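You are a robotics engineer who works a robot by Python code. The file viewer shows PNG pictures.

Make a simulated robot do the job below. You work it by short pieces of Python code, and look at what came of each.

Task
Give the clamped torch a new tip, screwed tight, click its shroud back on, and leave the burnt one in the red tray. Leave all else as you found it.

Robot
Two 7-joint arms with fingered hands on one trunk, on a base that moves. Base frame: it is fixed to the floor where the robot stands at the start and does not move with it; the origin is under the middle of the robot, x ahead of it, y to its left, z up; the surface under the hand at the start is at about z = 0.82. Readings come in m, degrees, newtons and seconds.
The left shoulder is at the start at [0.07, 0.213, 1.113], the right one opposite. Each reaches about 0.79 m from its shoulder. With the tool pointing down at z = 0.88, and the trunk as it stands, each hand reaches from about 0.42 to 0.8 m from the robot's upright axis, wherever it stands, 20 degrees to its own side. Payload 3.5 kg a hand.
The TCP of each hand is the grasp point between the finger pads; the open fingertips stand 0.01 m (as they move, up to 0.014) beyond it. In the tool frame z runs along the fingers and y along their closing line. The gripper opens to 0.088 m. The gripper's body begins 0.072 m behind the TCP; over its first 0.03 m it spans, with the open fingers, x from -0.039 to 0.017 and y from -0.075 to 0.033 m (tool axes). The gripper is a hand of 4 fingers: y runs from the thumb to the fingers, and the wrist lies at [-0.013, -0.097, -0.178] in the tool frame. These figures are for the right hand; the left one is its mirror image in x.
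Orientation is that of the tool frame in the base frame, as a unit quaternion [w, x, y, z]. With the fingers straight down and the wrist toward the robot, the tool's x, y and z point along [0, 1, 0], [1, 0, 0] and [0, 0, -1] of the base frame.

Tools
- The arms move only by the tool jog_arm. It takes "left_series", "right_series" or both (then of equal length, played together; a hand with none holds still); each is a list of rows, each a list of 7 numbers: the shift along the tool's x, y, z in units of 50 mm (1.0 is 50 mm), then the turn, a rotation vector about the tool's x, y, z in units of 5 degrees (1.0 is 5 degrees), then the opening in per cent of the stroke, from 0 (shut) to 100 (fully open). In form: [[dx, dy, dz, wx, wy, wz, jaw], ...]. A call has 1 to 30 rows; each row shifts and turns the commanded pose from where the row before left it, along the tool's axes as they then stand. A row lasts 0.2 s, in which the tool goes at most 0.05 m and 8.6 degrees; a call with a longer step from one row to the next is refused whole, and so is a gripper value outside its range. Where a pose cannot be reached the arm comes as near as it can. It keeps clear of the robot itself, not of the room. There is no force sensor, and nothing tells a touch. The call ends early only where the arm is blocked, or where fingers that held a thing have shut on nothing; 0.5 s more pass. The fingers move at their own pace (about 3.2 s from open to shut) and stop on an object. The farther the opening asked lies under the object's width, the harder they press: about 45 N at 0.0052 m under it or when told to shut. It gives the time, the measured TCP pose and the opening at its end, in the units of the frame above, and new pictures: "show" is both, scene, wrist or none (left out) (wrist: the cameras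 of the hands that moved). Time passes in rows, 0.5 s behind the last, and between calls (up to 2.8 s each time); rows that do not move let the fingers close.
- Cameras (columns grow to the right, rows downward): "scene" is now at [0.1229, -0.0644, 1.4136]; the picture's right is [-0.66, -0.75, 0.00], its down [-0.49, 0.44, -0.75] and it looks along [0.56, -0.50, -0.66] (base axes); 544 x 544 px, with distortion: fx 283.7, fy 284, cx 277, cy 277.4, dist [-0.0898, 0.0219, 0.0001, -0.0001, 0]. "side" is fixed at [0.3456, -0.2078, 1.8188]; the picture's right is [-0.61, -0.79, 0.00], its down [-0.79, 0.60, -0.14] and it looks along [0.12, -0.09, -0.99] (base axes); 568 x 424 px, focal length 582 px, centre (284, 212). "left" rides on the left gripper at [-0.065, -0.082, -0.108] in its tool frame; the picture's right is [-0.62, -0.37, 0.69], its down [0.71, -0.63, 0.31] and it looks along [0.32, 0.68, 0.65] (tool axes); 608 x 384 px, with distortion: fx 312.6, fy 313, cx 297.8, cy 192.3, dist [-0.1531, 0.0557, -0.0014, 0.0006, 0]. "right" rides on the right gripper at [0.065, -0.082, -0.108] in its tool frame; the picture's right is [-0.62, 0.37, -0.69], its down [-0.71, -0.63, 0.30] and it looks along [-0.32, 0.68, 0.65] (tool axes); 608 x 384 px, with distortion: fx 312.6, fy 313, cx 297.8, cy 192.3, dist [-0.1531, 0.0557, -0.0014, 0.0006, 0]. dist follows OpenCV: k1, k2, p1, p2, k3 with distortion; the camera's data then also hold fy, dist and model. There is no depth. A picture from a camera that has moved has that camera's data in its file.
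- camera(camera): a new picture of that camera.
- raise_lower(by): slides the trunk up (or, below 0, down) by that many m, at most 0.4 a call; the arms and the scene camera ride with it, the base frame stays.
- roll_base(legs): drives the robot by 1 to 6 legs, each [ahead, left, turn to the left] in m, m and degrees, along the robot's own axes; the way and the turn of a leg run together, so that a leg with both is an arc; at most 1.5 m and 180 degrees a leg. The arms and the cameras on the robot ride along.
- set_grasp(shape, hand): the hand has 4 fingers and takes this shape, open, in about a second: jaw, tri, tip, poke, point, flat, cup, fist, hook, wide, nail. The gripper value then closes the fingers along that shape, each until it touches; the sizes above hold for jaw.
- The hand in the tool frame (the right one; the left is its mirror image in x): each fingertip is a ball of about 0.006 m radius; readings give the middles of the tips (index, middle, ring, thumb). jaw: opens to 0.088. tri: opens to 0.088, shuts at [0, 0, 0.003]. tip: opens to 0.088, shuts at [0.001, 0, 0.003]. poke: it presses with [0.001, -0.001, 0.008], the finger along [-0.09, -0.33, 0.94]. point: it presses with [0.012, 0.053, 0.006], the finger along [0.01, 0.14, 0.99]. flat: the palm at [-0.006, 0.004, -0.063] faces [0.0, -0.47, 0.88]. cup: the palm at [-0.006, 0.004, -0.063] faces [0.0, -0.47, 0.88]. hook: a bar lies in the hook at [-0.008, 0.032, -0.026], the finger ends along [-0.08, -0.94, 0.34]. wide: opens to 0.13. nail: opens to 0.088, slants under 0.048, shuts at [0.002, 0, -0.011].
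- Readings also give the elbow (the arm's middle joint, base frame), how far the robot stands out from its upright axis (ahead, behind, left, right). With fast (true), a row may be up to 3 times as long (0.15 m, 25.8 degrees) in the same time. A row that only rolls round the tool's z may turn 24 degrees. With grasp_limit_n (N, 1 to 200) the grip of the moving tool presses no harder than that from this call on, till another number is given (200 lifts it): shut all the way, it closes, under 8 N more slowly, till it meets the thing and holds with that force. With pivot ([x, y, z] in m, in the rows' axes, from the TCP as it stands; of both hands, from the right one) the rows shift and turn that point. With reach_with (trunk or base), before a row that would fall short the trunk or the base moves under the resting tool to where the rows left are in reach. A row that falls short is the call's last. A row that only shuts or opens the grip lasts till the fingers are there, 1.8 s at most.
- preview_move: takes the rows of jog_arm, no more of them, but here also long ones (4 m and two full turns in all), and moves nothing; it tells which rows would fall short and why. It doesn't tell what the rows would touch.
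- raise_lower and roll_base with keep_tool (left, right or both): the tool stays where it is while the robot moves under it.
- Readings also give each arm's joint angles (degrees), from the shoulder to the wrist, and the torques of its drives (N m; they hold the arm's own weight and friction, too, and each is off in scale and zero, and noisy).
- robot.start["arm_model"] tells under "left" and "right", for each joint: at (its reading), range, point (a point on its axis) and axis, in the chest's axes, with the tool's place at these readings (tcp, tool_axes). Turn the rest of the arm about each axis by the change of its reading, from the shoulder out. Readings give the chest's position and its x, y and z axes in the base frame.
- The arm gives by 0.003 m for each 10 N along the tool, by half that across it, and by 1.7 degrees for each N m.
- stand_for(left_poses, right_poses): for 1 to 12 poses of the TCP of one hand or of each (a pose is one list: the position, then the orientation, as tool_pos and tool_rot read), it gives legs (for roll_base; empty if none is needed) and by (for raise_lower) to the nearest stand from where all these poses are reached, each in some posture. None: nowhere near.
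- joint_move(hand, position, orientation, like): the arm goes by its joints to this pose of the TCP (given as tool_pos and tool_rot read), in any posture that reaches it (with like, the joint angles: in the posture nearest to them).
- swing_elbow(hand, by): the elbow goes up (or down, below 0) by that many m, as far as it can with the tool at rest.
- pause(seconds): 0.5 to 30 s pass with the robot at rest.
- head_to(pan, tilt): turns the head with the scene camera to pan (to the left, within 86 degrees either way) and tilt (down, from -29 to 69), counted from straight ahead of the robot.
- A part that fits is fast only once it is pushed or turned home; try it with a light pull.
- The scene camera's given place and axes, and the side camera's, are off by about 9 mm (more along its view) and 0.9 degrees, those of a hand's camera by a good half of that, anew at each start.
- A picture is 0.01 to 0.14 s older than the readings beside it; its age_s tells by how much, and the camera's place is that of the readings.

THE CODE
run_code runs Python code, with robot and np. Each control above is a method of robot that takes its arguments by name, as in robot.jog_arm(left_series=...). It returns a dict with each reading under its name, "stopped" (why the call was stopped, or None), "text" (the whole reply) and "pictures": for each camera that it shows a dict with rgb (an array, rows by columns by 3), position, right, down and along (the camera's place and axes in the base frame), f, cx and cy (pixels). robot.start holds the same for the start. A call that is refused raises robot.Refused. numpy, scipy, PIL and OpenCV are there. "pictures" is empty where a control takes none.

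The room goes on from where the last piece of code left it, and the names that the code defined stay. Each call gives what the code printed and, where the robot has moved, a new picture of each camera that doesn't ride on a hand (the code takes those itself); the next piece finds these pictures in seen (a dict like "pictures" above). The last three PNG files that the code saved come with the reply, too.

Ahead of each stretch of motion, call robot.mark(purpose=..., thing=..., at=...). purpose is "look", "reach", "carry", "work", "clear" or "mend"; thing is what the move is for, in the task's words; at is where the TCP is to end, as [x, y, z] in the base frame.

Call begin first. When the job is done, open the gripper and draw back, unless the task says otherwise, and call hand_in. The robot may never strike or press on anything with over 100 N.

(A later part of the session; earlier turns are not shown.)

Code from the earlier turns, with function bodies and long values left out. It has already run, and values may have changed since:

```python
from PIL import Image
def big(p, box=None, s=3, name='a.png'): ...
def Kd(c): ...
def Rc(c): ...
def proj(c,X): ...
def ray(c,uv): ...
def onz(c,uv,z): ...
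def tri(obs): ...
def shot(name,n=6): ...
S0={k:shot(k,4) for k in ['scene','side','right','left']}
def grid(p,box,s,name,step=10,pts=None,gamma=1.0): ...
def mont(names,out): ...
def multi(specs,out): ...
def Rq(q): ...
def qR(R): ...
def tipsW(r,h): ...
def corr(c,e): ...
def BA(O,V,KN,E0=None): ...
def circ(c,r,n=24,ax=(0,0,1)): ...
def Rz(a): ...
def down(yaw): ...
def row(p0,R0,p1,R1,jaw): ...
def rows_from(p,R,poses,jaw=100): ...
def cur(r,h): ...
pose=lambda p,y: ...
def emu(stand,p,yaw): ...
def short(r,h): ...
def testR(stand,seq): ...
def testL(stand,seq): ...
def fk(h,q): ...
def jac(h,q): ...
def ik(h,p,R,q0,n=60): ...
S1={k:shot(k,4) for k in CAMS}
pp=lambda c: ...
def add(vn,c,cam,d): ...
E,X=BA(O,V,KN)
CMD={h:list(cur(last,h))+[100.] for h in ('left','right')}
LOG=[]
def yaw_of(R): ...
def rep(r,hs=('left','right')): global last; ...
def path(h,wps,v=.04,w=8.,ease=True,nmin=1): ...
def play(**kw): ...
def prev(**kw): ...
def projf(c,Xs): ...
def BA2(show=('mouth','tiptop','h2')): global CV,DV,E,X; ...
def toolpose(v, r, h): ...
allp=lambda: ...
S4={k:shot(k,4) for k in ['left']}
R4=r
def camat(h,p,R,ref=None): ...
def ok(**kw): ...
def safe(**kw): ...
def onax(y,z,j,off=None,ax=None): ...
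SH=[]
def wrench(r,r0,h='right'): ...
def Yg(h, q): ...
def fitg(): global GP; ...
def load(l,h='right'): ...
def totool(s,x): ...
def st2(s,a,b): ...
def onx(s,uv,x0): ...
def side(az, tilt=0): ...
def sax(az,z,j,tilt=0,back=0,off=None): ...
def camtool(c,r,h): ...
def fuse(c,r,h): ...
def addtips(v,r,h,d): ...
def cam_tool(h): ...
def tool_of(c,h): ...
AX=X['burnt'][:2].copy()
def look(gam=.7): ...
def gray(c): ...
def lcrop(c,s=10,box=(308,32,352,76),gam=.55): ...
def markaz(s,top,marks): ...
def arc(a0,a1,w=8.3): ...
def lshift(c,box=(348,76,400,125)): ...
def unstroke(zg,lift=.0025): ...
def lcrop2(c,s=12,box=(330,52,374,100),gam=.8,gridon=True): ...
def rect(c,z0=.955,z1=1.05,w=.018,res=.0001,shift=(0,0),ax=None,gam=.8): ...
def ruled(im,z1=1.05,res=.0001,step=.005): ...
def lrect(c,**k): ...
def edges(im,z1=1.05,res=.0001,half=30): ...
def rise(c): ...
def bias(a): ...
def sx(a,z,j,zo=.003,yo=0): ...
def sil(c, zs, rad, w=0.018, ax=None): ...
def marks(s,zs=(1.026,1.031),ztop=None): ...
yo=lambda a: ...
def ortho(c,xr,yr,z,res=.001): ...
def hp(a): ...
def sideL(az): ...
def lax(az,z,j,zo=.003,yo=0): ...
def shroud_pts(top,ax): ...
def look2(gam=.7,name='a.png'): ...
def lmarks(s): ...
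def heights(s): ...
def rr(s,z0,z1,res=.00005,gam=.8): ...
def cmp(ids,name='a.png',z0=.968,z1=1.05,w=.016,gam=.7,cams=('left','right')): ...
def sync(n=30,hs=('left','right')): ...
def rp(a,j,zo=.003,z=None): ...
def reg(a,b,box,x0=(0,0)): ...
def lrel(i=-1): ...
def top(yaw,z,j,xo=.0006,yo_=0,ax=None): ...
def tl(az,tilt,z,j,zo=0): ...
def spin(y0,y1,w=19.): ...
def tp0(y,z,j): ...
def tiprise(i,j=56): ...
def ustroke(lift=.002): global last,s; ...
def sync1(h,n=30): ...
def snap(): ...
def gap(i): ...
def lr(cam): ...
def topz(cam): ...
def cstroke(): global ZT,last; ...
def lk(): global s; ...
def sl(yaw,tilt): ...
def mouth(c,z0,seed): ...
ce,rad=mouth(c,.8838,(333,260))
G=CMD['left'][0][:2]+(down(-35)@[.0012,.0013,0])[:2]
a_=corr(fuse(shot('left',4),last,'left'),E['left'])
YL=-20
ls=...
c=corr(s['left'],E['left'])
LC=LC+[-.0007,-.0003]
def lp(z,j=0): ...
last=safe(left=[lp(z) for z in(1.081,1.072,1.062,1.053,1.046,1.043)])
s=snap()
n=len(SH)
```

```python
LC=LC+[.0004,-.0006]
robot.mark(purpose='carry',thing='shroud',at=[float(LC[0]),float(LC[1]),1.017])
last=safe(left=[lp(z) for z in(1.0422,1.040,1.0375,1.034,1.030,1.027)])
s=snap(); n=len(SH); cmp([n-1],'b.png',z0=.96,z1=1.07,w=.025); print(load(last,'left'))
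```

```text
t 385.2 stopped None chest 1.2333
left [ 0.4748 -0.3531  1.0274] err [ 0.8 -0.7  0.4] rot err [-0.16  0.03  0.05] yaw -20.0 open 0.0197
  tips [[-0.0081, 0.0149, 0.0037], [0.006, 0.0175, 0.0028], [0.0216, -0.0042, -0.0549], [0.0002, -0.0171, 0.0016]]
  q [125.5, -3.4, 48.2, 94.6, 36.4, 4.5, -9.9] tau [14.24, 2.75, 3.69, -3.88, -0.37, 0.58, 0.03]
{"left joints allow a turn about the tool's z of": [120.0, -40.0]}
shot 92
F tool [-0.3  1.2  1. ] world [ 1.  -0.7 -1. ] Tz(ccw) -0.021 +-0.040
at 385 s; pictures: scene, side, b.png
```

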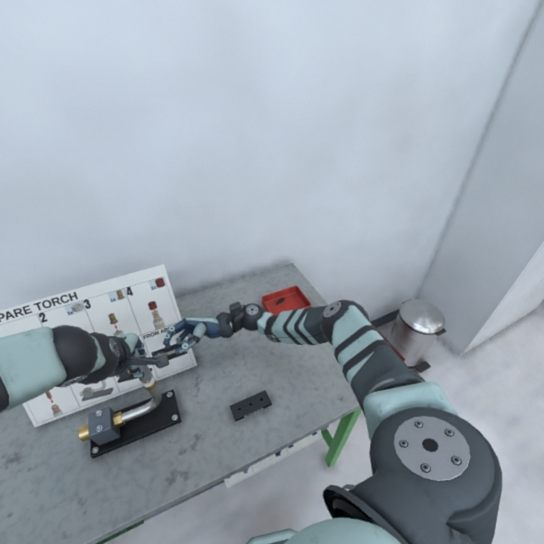

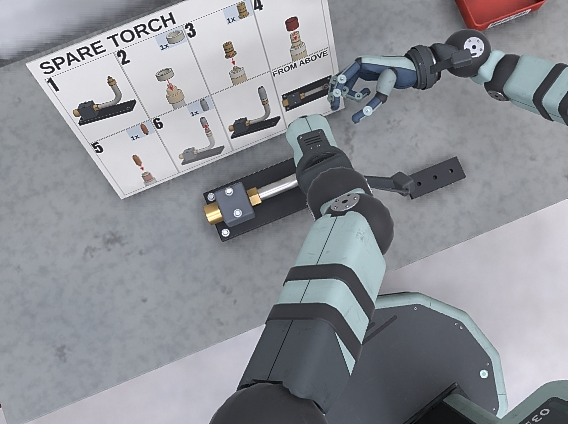

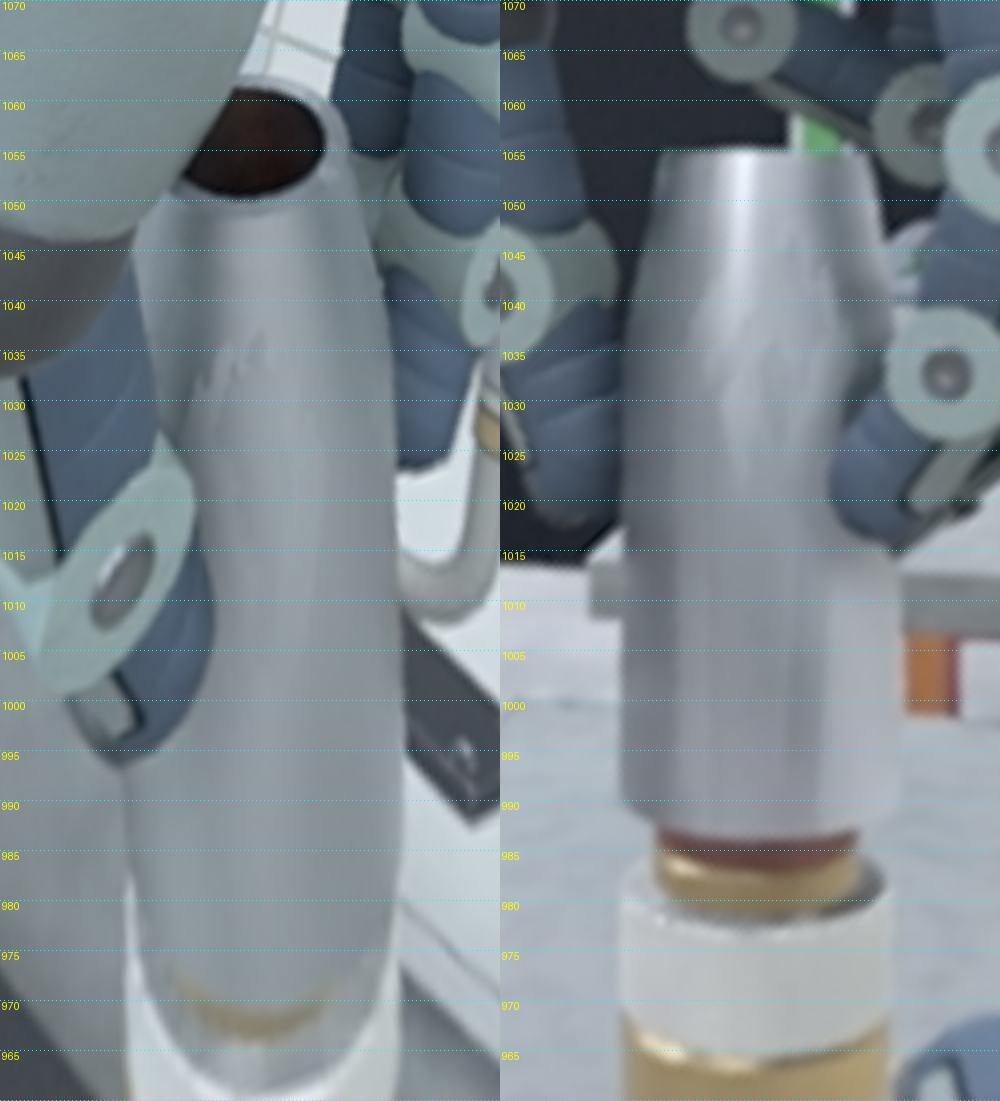

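```python
LC=LC+[-.0005,.0003]
robot.mark(purpose='work',thing='shroud',at=[float(LC[0]),float(LC[1]),1.0135])
last=safe(left=[lp(z) for z in(1.0255,1.023,1.0205,1.018,1.016,1.0145,1.0135)],grasp_limit_n=28)
s=snap(); n=len(SH); cmp([n-1],'b.png',z0=.96,z1=1.07,w=.025); print(load(last,'left'))
for i,l in enumerate(LOG[:10]): print(i,l['t'],l['left_tool_pos'],l['left_opening'],load(l,'left'))
```

```text
t 386.8 stopped None chest 1.2325
left [ 0.4734 -0.3523  1.0178] err [-0.1 -0.2  4.3] rot err [-0.15 -0.38  0.05] yaw -20.0 open 0.0166
  tips [[-0.0083, 0.0136, 0.0031], [0.0056, 0.0163, 0.0028], [0.0215, -0.0045, -0.0565], [-0.0009, -0.016, 0.0019]]
  q [124.3, -3.9, 47.6, 94.4, 35.9, 5.9, -9.8] tau [10.83, 1.85, 2.56, -2.01, -0.26, 0.11, 0.05]
{"left joints allow a turn about the tool's z of": [120.0, -40.0]}
shot 93
F tool [-0.8  2.5  8.7] world [ 2.2 -1.7 -8.7] Tz(ccw) 0.039 +-0.041
0 6.2 [0.3994, -0.3816, 1.2358] 0.0863 F tool [-0.2  0.3  0.5] world [ 0.3 -0.2 -0.5] Tz(ccw) 0.005 +-0.038
1 8.5 [0.4725, -0.3489, 1.0714] 0.0459 F tool [-0.1  0.3  0.7] world [ 0.2 -0.2 -0.7] Tz(ccw) -0.007 +-0.040
2 9.8 [0.4715, -0.3509, 1.0166] 0.0384 F tool [-0.2  0.8  1.3] world [ 0.7 -0.4 -1.3] Tz(ccw) 0.011 +-0.040
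3 11.9 [0.4738, -0.3515, 1.0171] 0.019 F tool [0.4 2.  0.2] world [ 2.  -0.3 -0.2] Tz(ccw) -0.028 +-0.040
4 14.1 [0.4743, -0.3518, 1.0302] 0.0187 F tool [0.1 0.6 1.2] world [ 0.6 -0.1 -1.2] Tz(ccw) -0.006 +-0.040
5 15.4 [0.4735, -0.3506, 1.0442] 0.0201 F tool [-0.1  0.4  0.4] world [ 0.3 -0.2 -0.4] Tz(ccw) -0.011 +-0.040
6 16.8 [0.4745, -0.3511, 1.1061] 0.0207 F tool [ 0.2 -0.  -0.5] world [0.  0.2 0.5] Tz(ccw) -0.028 +-0.040
7 19.5 [0.4534, -0.1179, 1.1092] 0.0209 F tool [ 0.1 -0.4 -0.6] world [-0.1  0.4  0.6] Tz(ccw) 0.078 +-0.038
8 20.4 [0.4533, -0.1179, 1.1094] 0.0209 F tool [0.  0.2 0.1] world [ 0.1 -0.2 -0.1] Tz(ccw) 0.001 +-0.038
9 22.8 [0.4519, -0.1184, 1.1102] 0.0209 F tool [-0.2  0.4  0.6] world [ 0.  -0.5 -0.6] Tz(ccw) -0.024 +-0.038
at 387 s; pictures: scene, side, b.png
```

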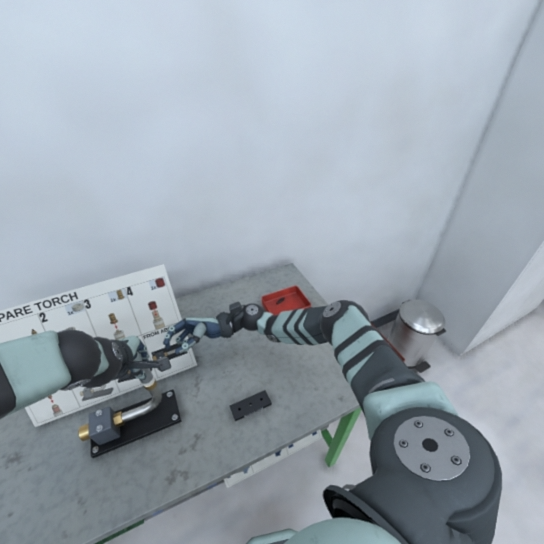

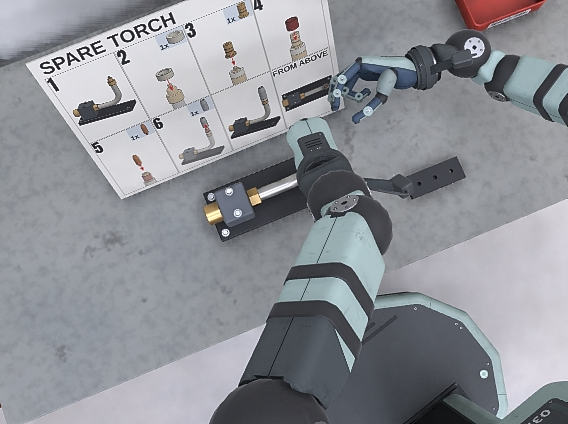

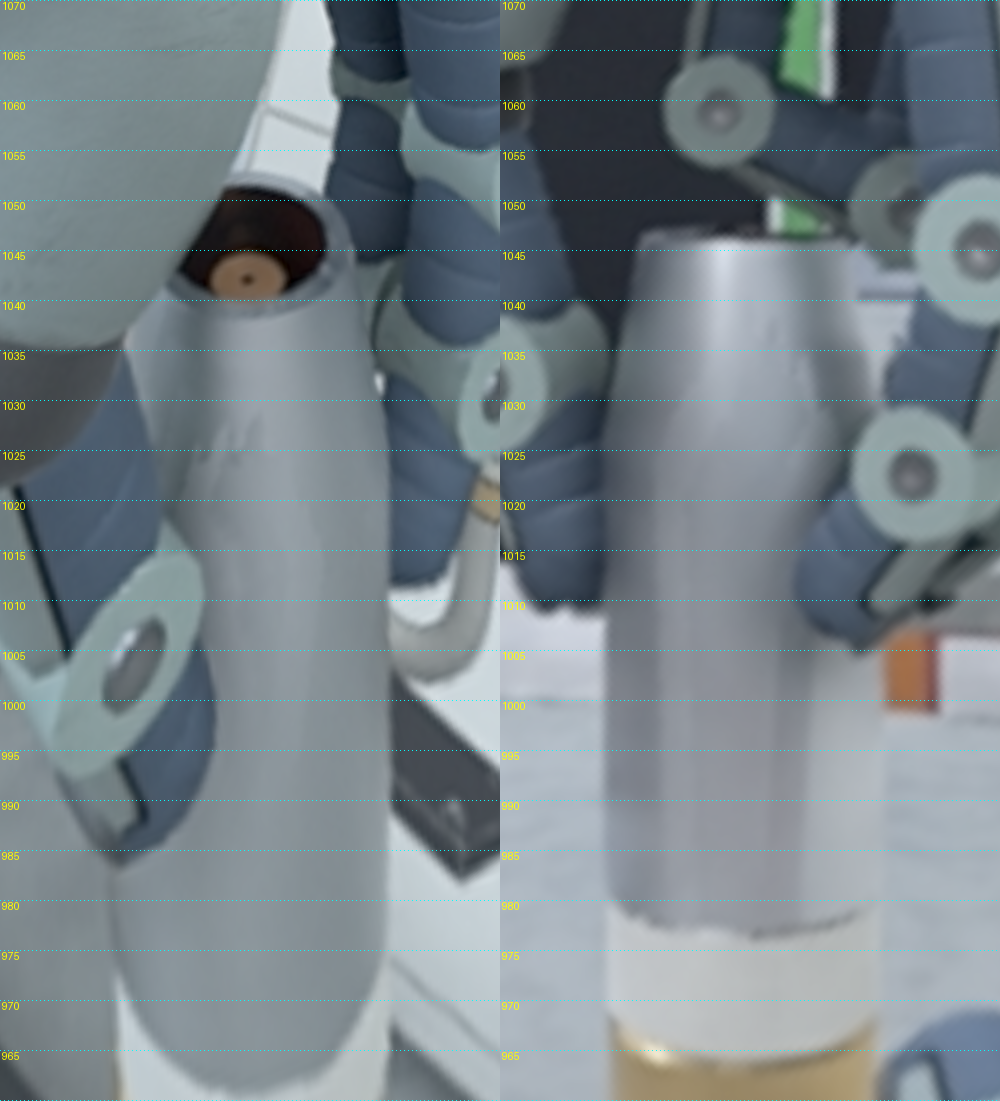

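```python
c=corr(fuse(shot('left',10),last,'left'),E['left']); c4=corr(fuse(S4['left'],R4,'left'),E['left']); cr=corr(fuse(shot('right',10),last,'right'),E['right'])
multi([(c,(230,205,410,305),5,dict(gamma=.6)),(c4,(230,205,410,305),5,dict(gamma=.6))],'a.png')
Image.fromarray(np.hstack([np.array(ruled(rect(k,z0=.935,z1=1.06,w=.02,gam=.6),1.06)) for k in (c,c4,cr)])).save('b.png'); PRESS=(c,cr)
```

```text
at 387 s; pictures: a.png, b.png
```

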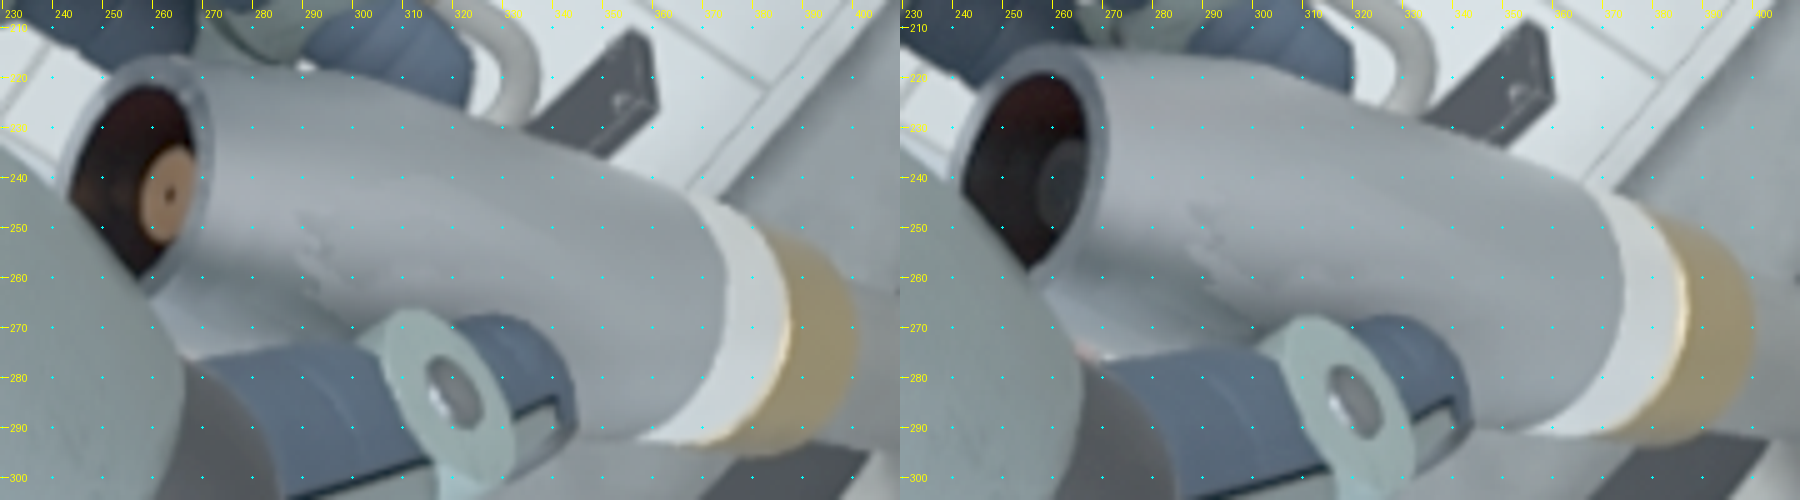

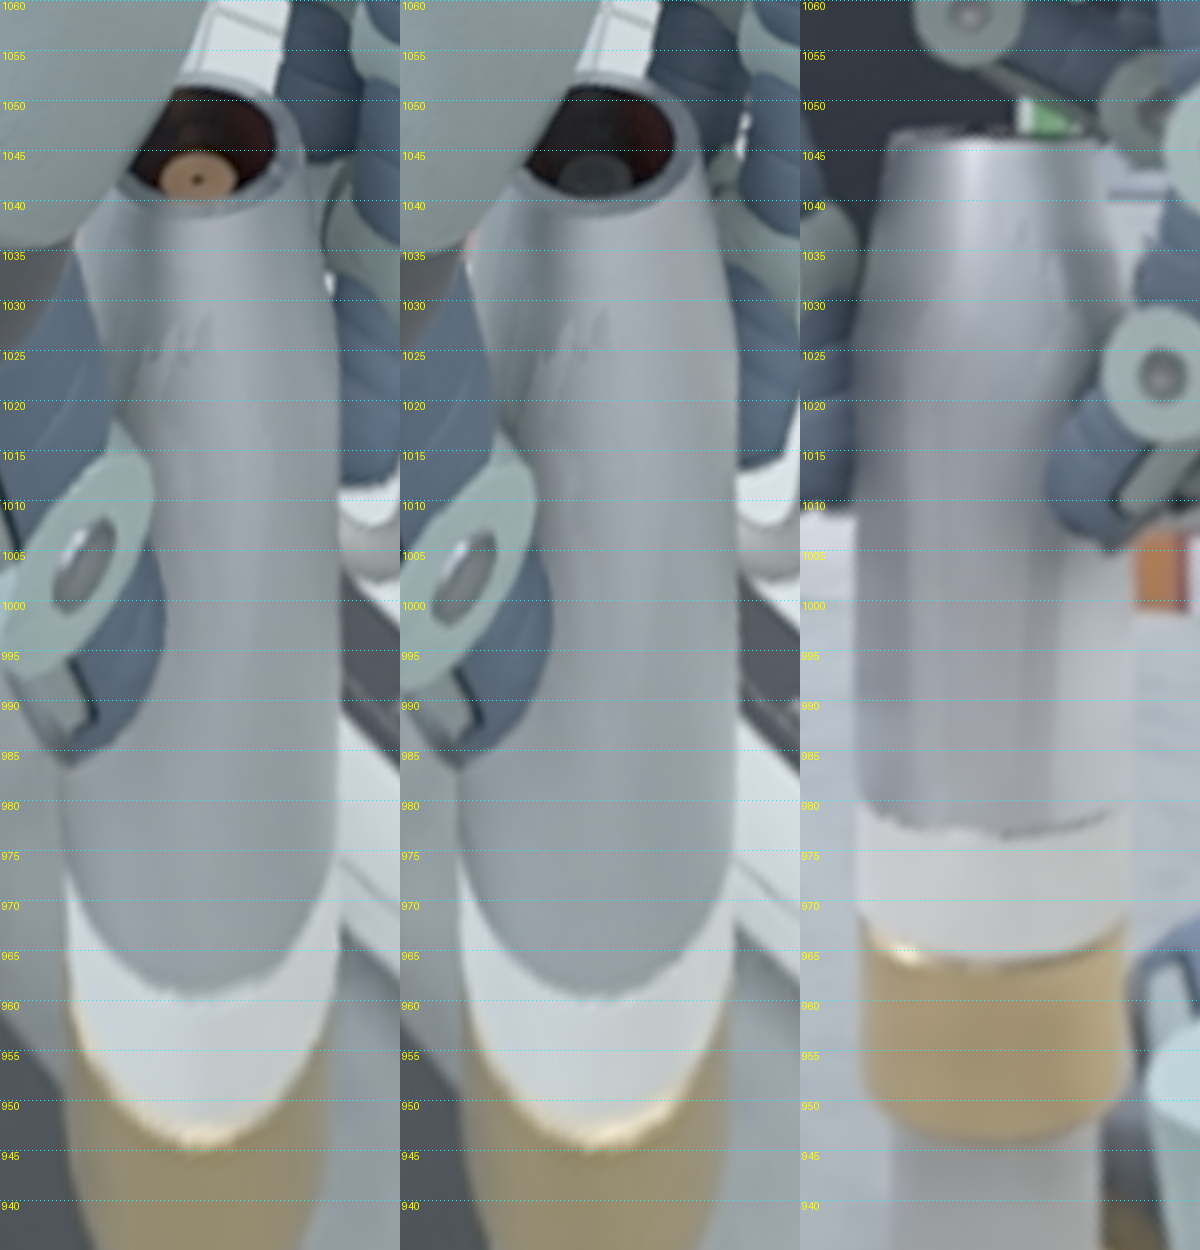

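```python
robot.mark(purpose='work',thing='shroud',at=[float(LC[0]),float(LC[1]),1.0198])
last=safe(left=[lp(z) for z in(1.016,1.0182,1.0198)])
print(load(last,'left'))
c=corr(fuse(shot('left',8),last,'left'),E['left']); cr=corr(fuse(shot('right',8),last,'right'),E['right'])
Image.fromarray(np.hstack([np.array(ruled(rect(k,z0=.935,z1=1.06,w=.02,gam=.6),1.06)) for k in (PRESS[0],c,PRESS[1],cr)])).save('b.png')
```

```text
t 387.6 stopped None chest 1.2319
left [ 0.4745 -0.3524  1.0188] err [ 1.  -0.3 -1. ] rot err [ 0.    0.   -0.11] yaw -20.1 open 0.0166
  tips [[-0.0083, 0.0136, 0.0031], [0.0056, 0.0163, 0.0028], [0.0215, -0.0045, -0.0565], [-0.0009, -0.016, 0.0019]]
  q [124.7, -3.8, 47.7, 94.7, 36.1, 5.4, -9.8] tau [15.69, 4.19, 4.05, -3.55, -0.08, 0.5, 0.1]
{"left joints allow a turn about the tool's z of": [120.0, -40.0]}
F tool [ 0.8 -2.1 -3.7] world [-1.7  1.4  3.7] Tz(ccw) 0.098 +-0.040
at 388 s; pictures: scene, side, b.png
```

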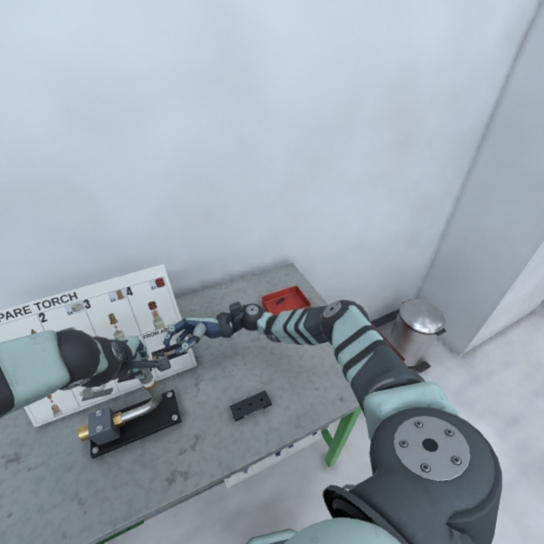

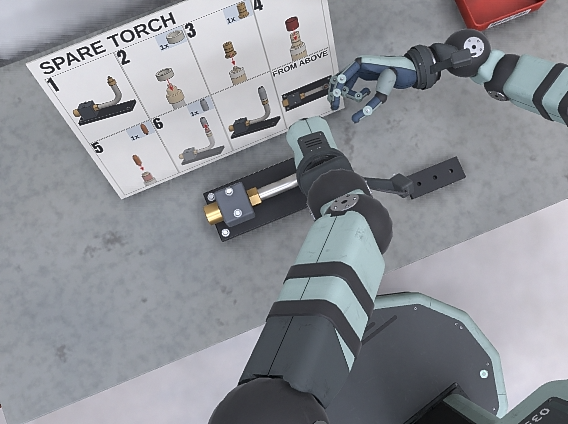

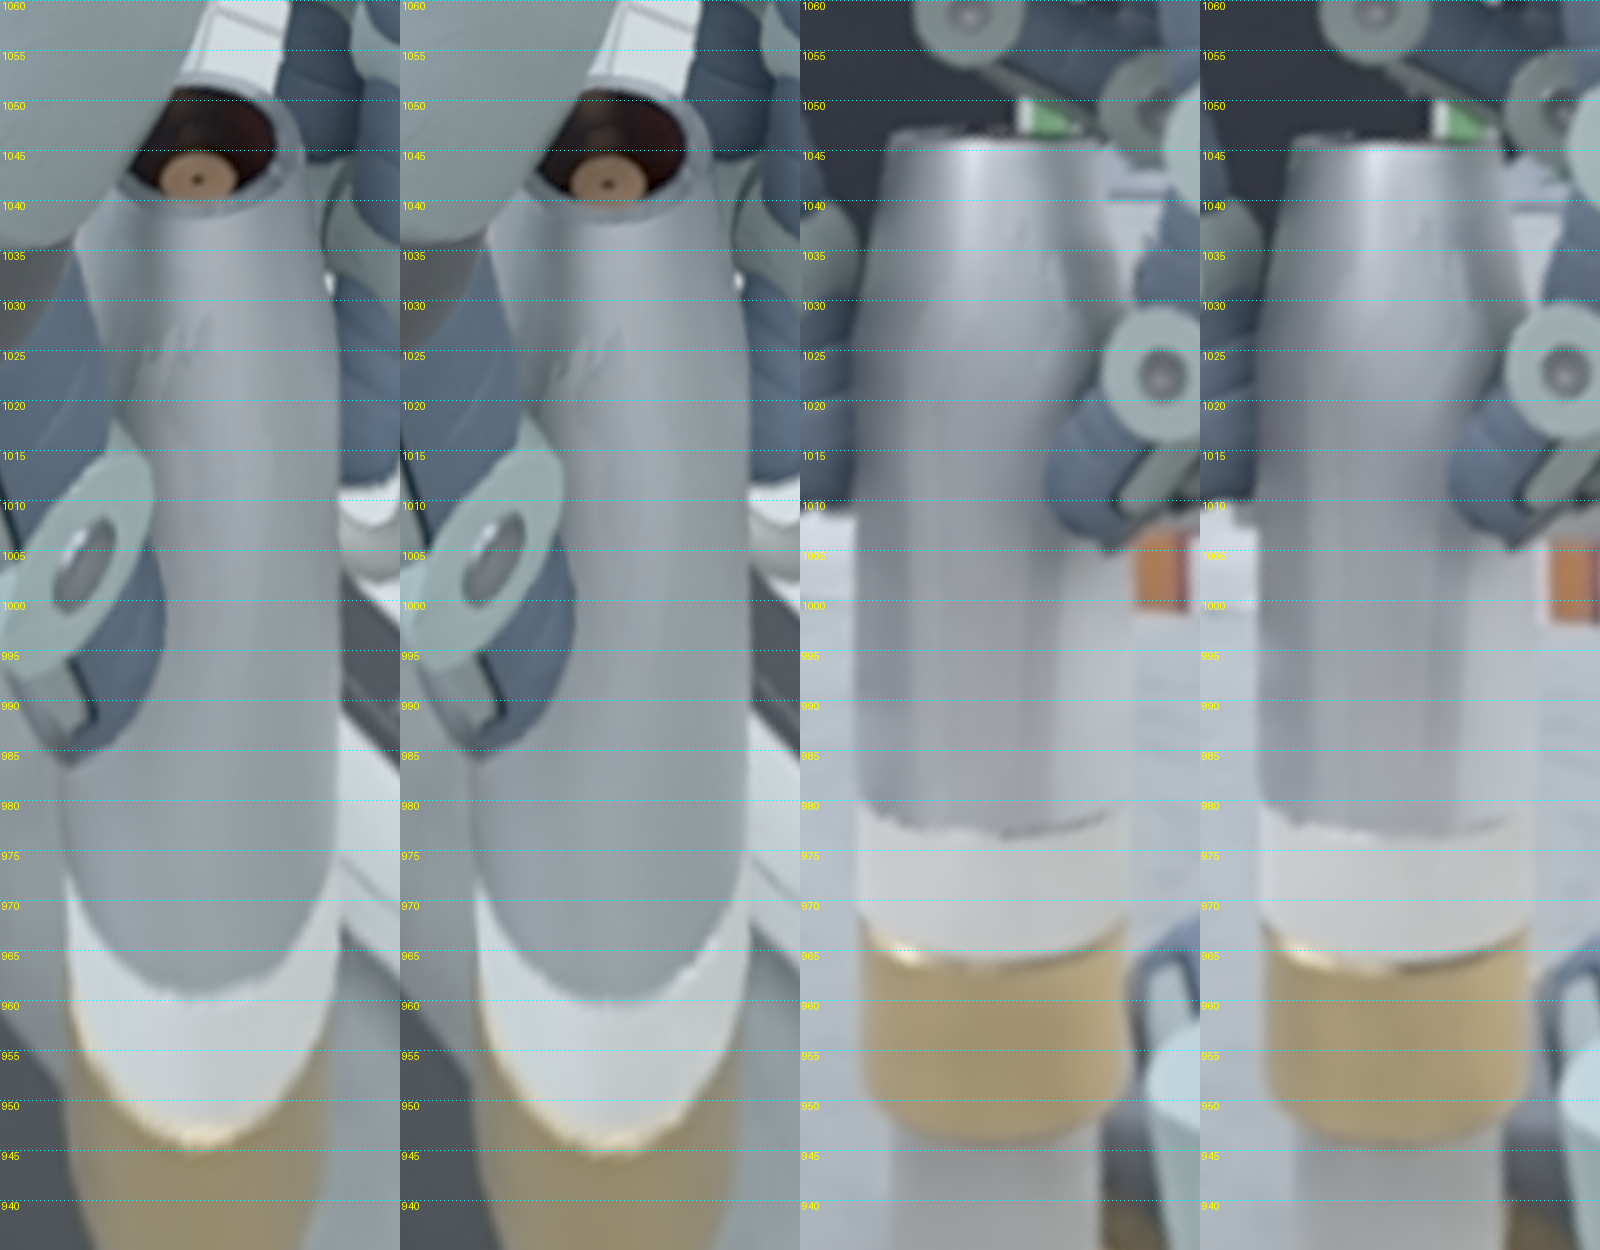

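```python
robot.mark(purpose='clear',thing='shroud',at=[.43,-.21,1.11])
last=safe(left=[lp(1.0198,50)])
ls=path('left',[lp(1.045,55),lp(1.072,70),([.46,-.31,1.105],down(YL-3),100),([.43,-.21,1.11],down(YL-10),100)],v=.025)
rs=path('right',[([.47,-.50,1.03],side(88,0),100)],v=.012,w=3)
print(len(ls),len(rs))
last=safe(left=ls,right=rs)
s=snap()
Image.fromarray(np.vstack([s['left']['rgb'],s['right']['rgb']])).resize((1216,1536),Image.LANCZOS).save('b.png')
multi([(s['scene'],(250,275,325,335),10,{}),(s['side'],(280,120,350,190),9,{}),(S1['side'],(280,120,350,190),9,{})],'a.png')
Image.fromarray(np.hstack([S0['side']['rgb'],s['side']['rgb']])).resize((1704,636),Image.LANCZOS).save('c.png')
```

```text
t 389.1 stopped None chest 1.2321
left [ 0.4743 -0.3514  1.0198] err [0.8 0.7 0. ] rot err [0.   0.   0.05] yaw -20.0 open 0.044
  tips [[-0.007, 0.0274, 0.0031], [0.0067, 0.0285, 0.0043], [0.0212, -0.0061, -0.0472], [0.0004, -0.03, 0.0018]]
  q [124.8, -3.7, 47.7, 94.7, 36.0, 5.4, -9.8] tau [13.63, 2.57, 3.62, -3.35, -0.3, 0.5, 0.04]
{"left joints allow a turn about the tool's z of": [120.0, -40.0]}
9 7
t 391.4 stopped None chest 1.2332
left [ 0.4302 -0.209   1.1095] err [ 0.2  1.  -0.5] rot err [-0.06  0.1   0.  ] yaw -30.0 open 0.0852
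  tips [[-0.0072, 0.0499, 0.0025], [0.0069, 0.0503, 0.0027], [0.0212, -0.0061, -0.0472], [-0.0007, -0.0502, 0.0005]]
  q [143.3, 28.0, 43.8, 117.8, 32.7, -2.5, -31.6] tau [11.27, -1.83, 4.31, -3.71, -0.49, 0.35, 0.04]
right [ 0.4703 -0.5009  1.0295] err [ 0.3 -0.9 -0.5] rot err [0.23 0.23 0.17] yaw -1.8 open 0.0791
  tips [[0.0077, 0.0484, 0.0038], [-0.0066, 0.0489, 0.0033], [-0.021, -0.0059, -0.0473], [-0.0001, -0.0501, 0.0018]]
  q [78.7, 62.9, 53.5, 90.1, -44.3, -24.5, -5.6] tau [9.19, 1.15, 5.3, -0.15, -1.4, -0.12, -0.02]
{"left joints allow a turn about the tool's z of": [190.0, -100.0], "right joints allow a turn about the tool's z of": [150.0, -40.0]}
shot 94
at 392 s; pictures: scene, side, b.png, c.png
```

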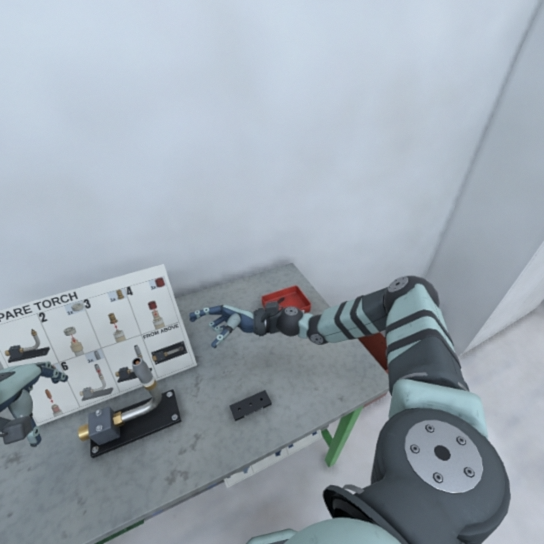

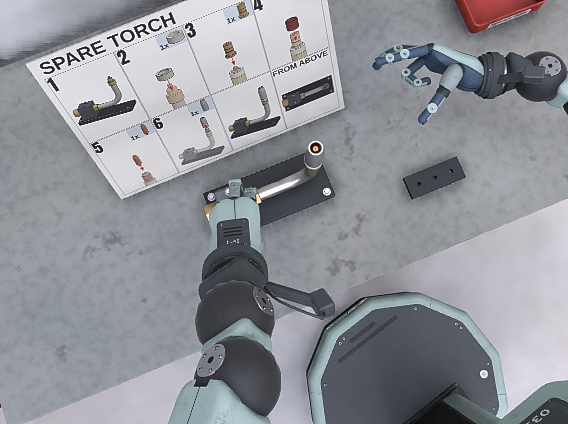

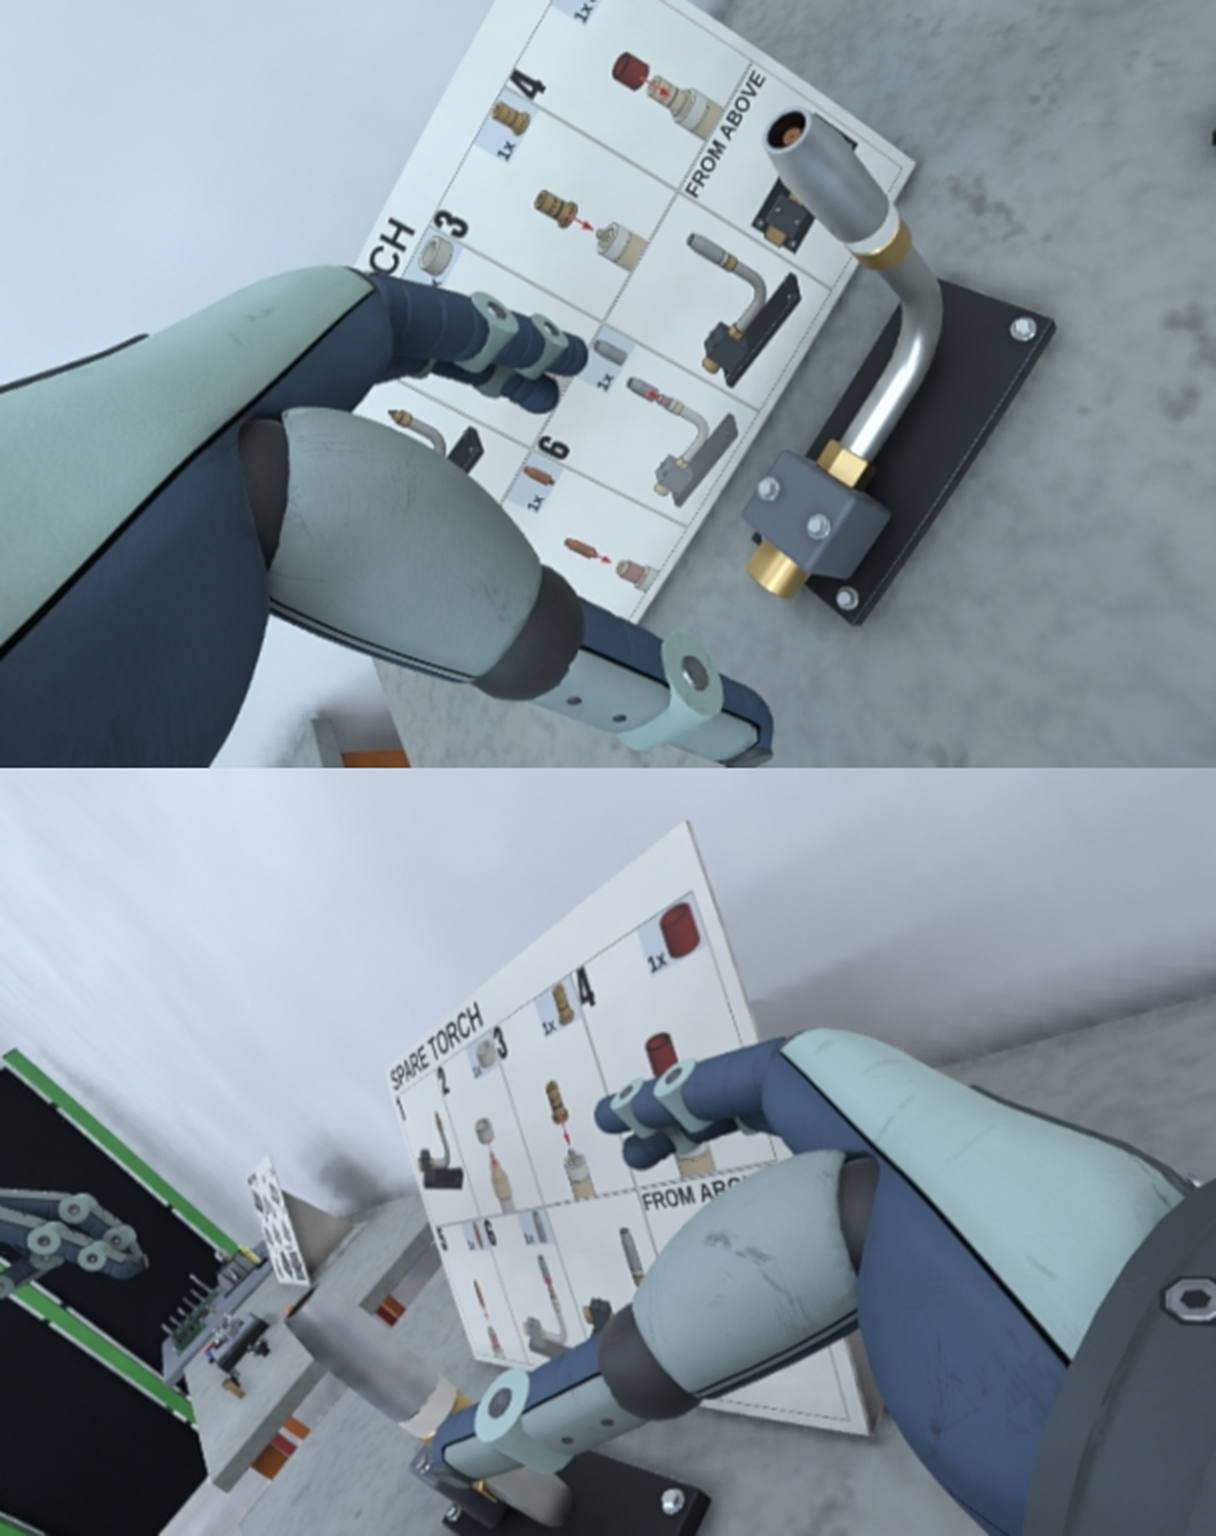

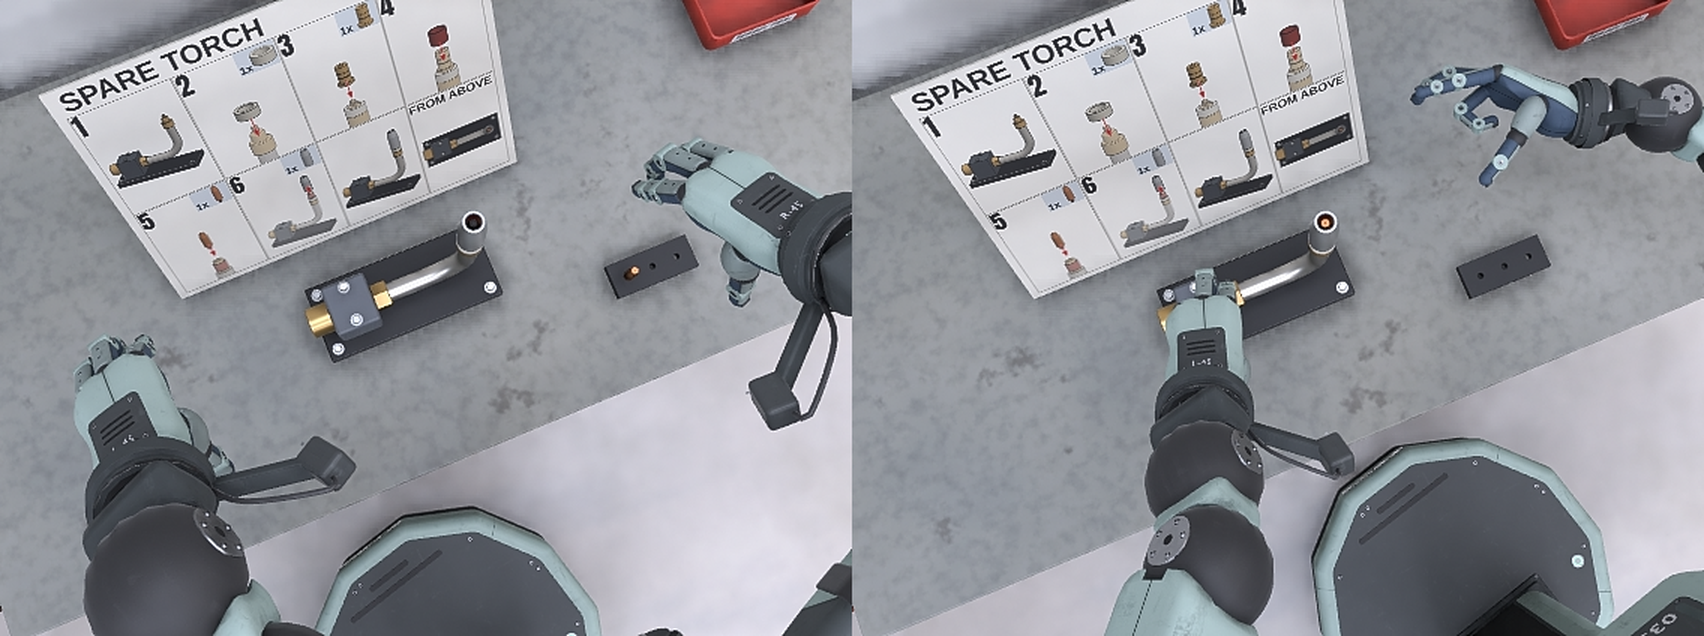

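Request:
hand_in()

```text
Handed in.
```

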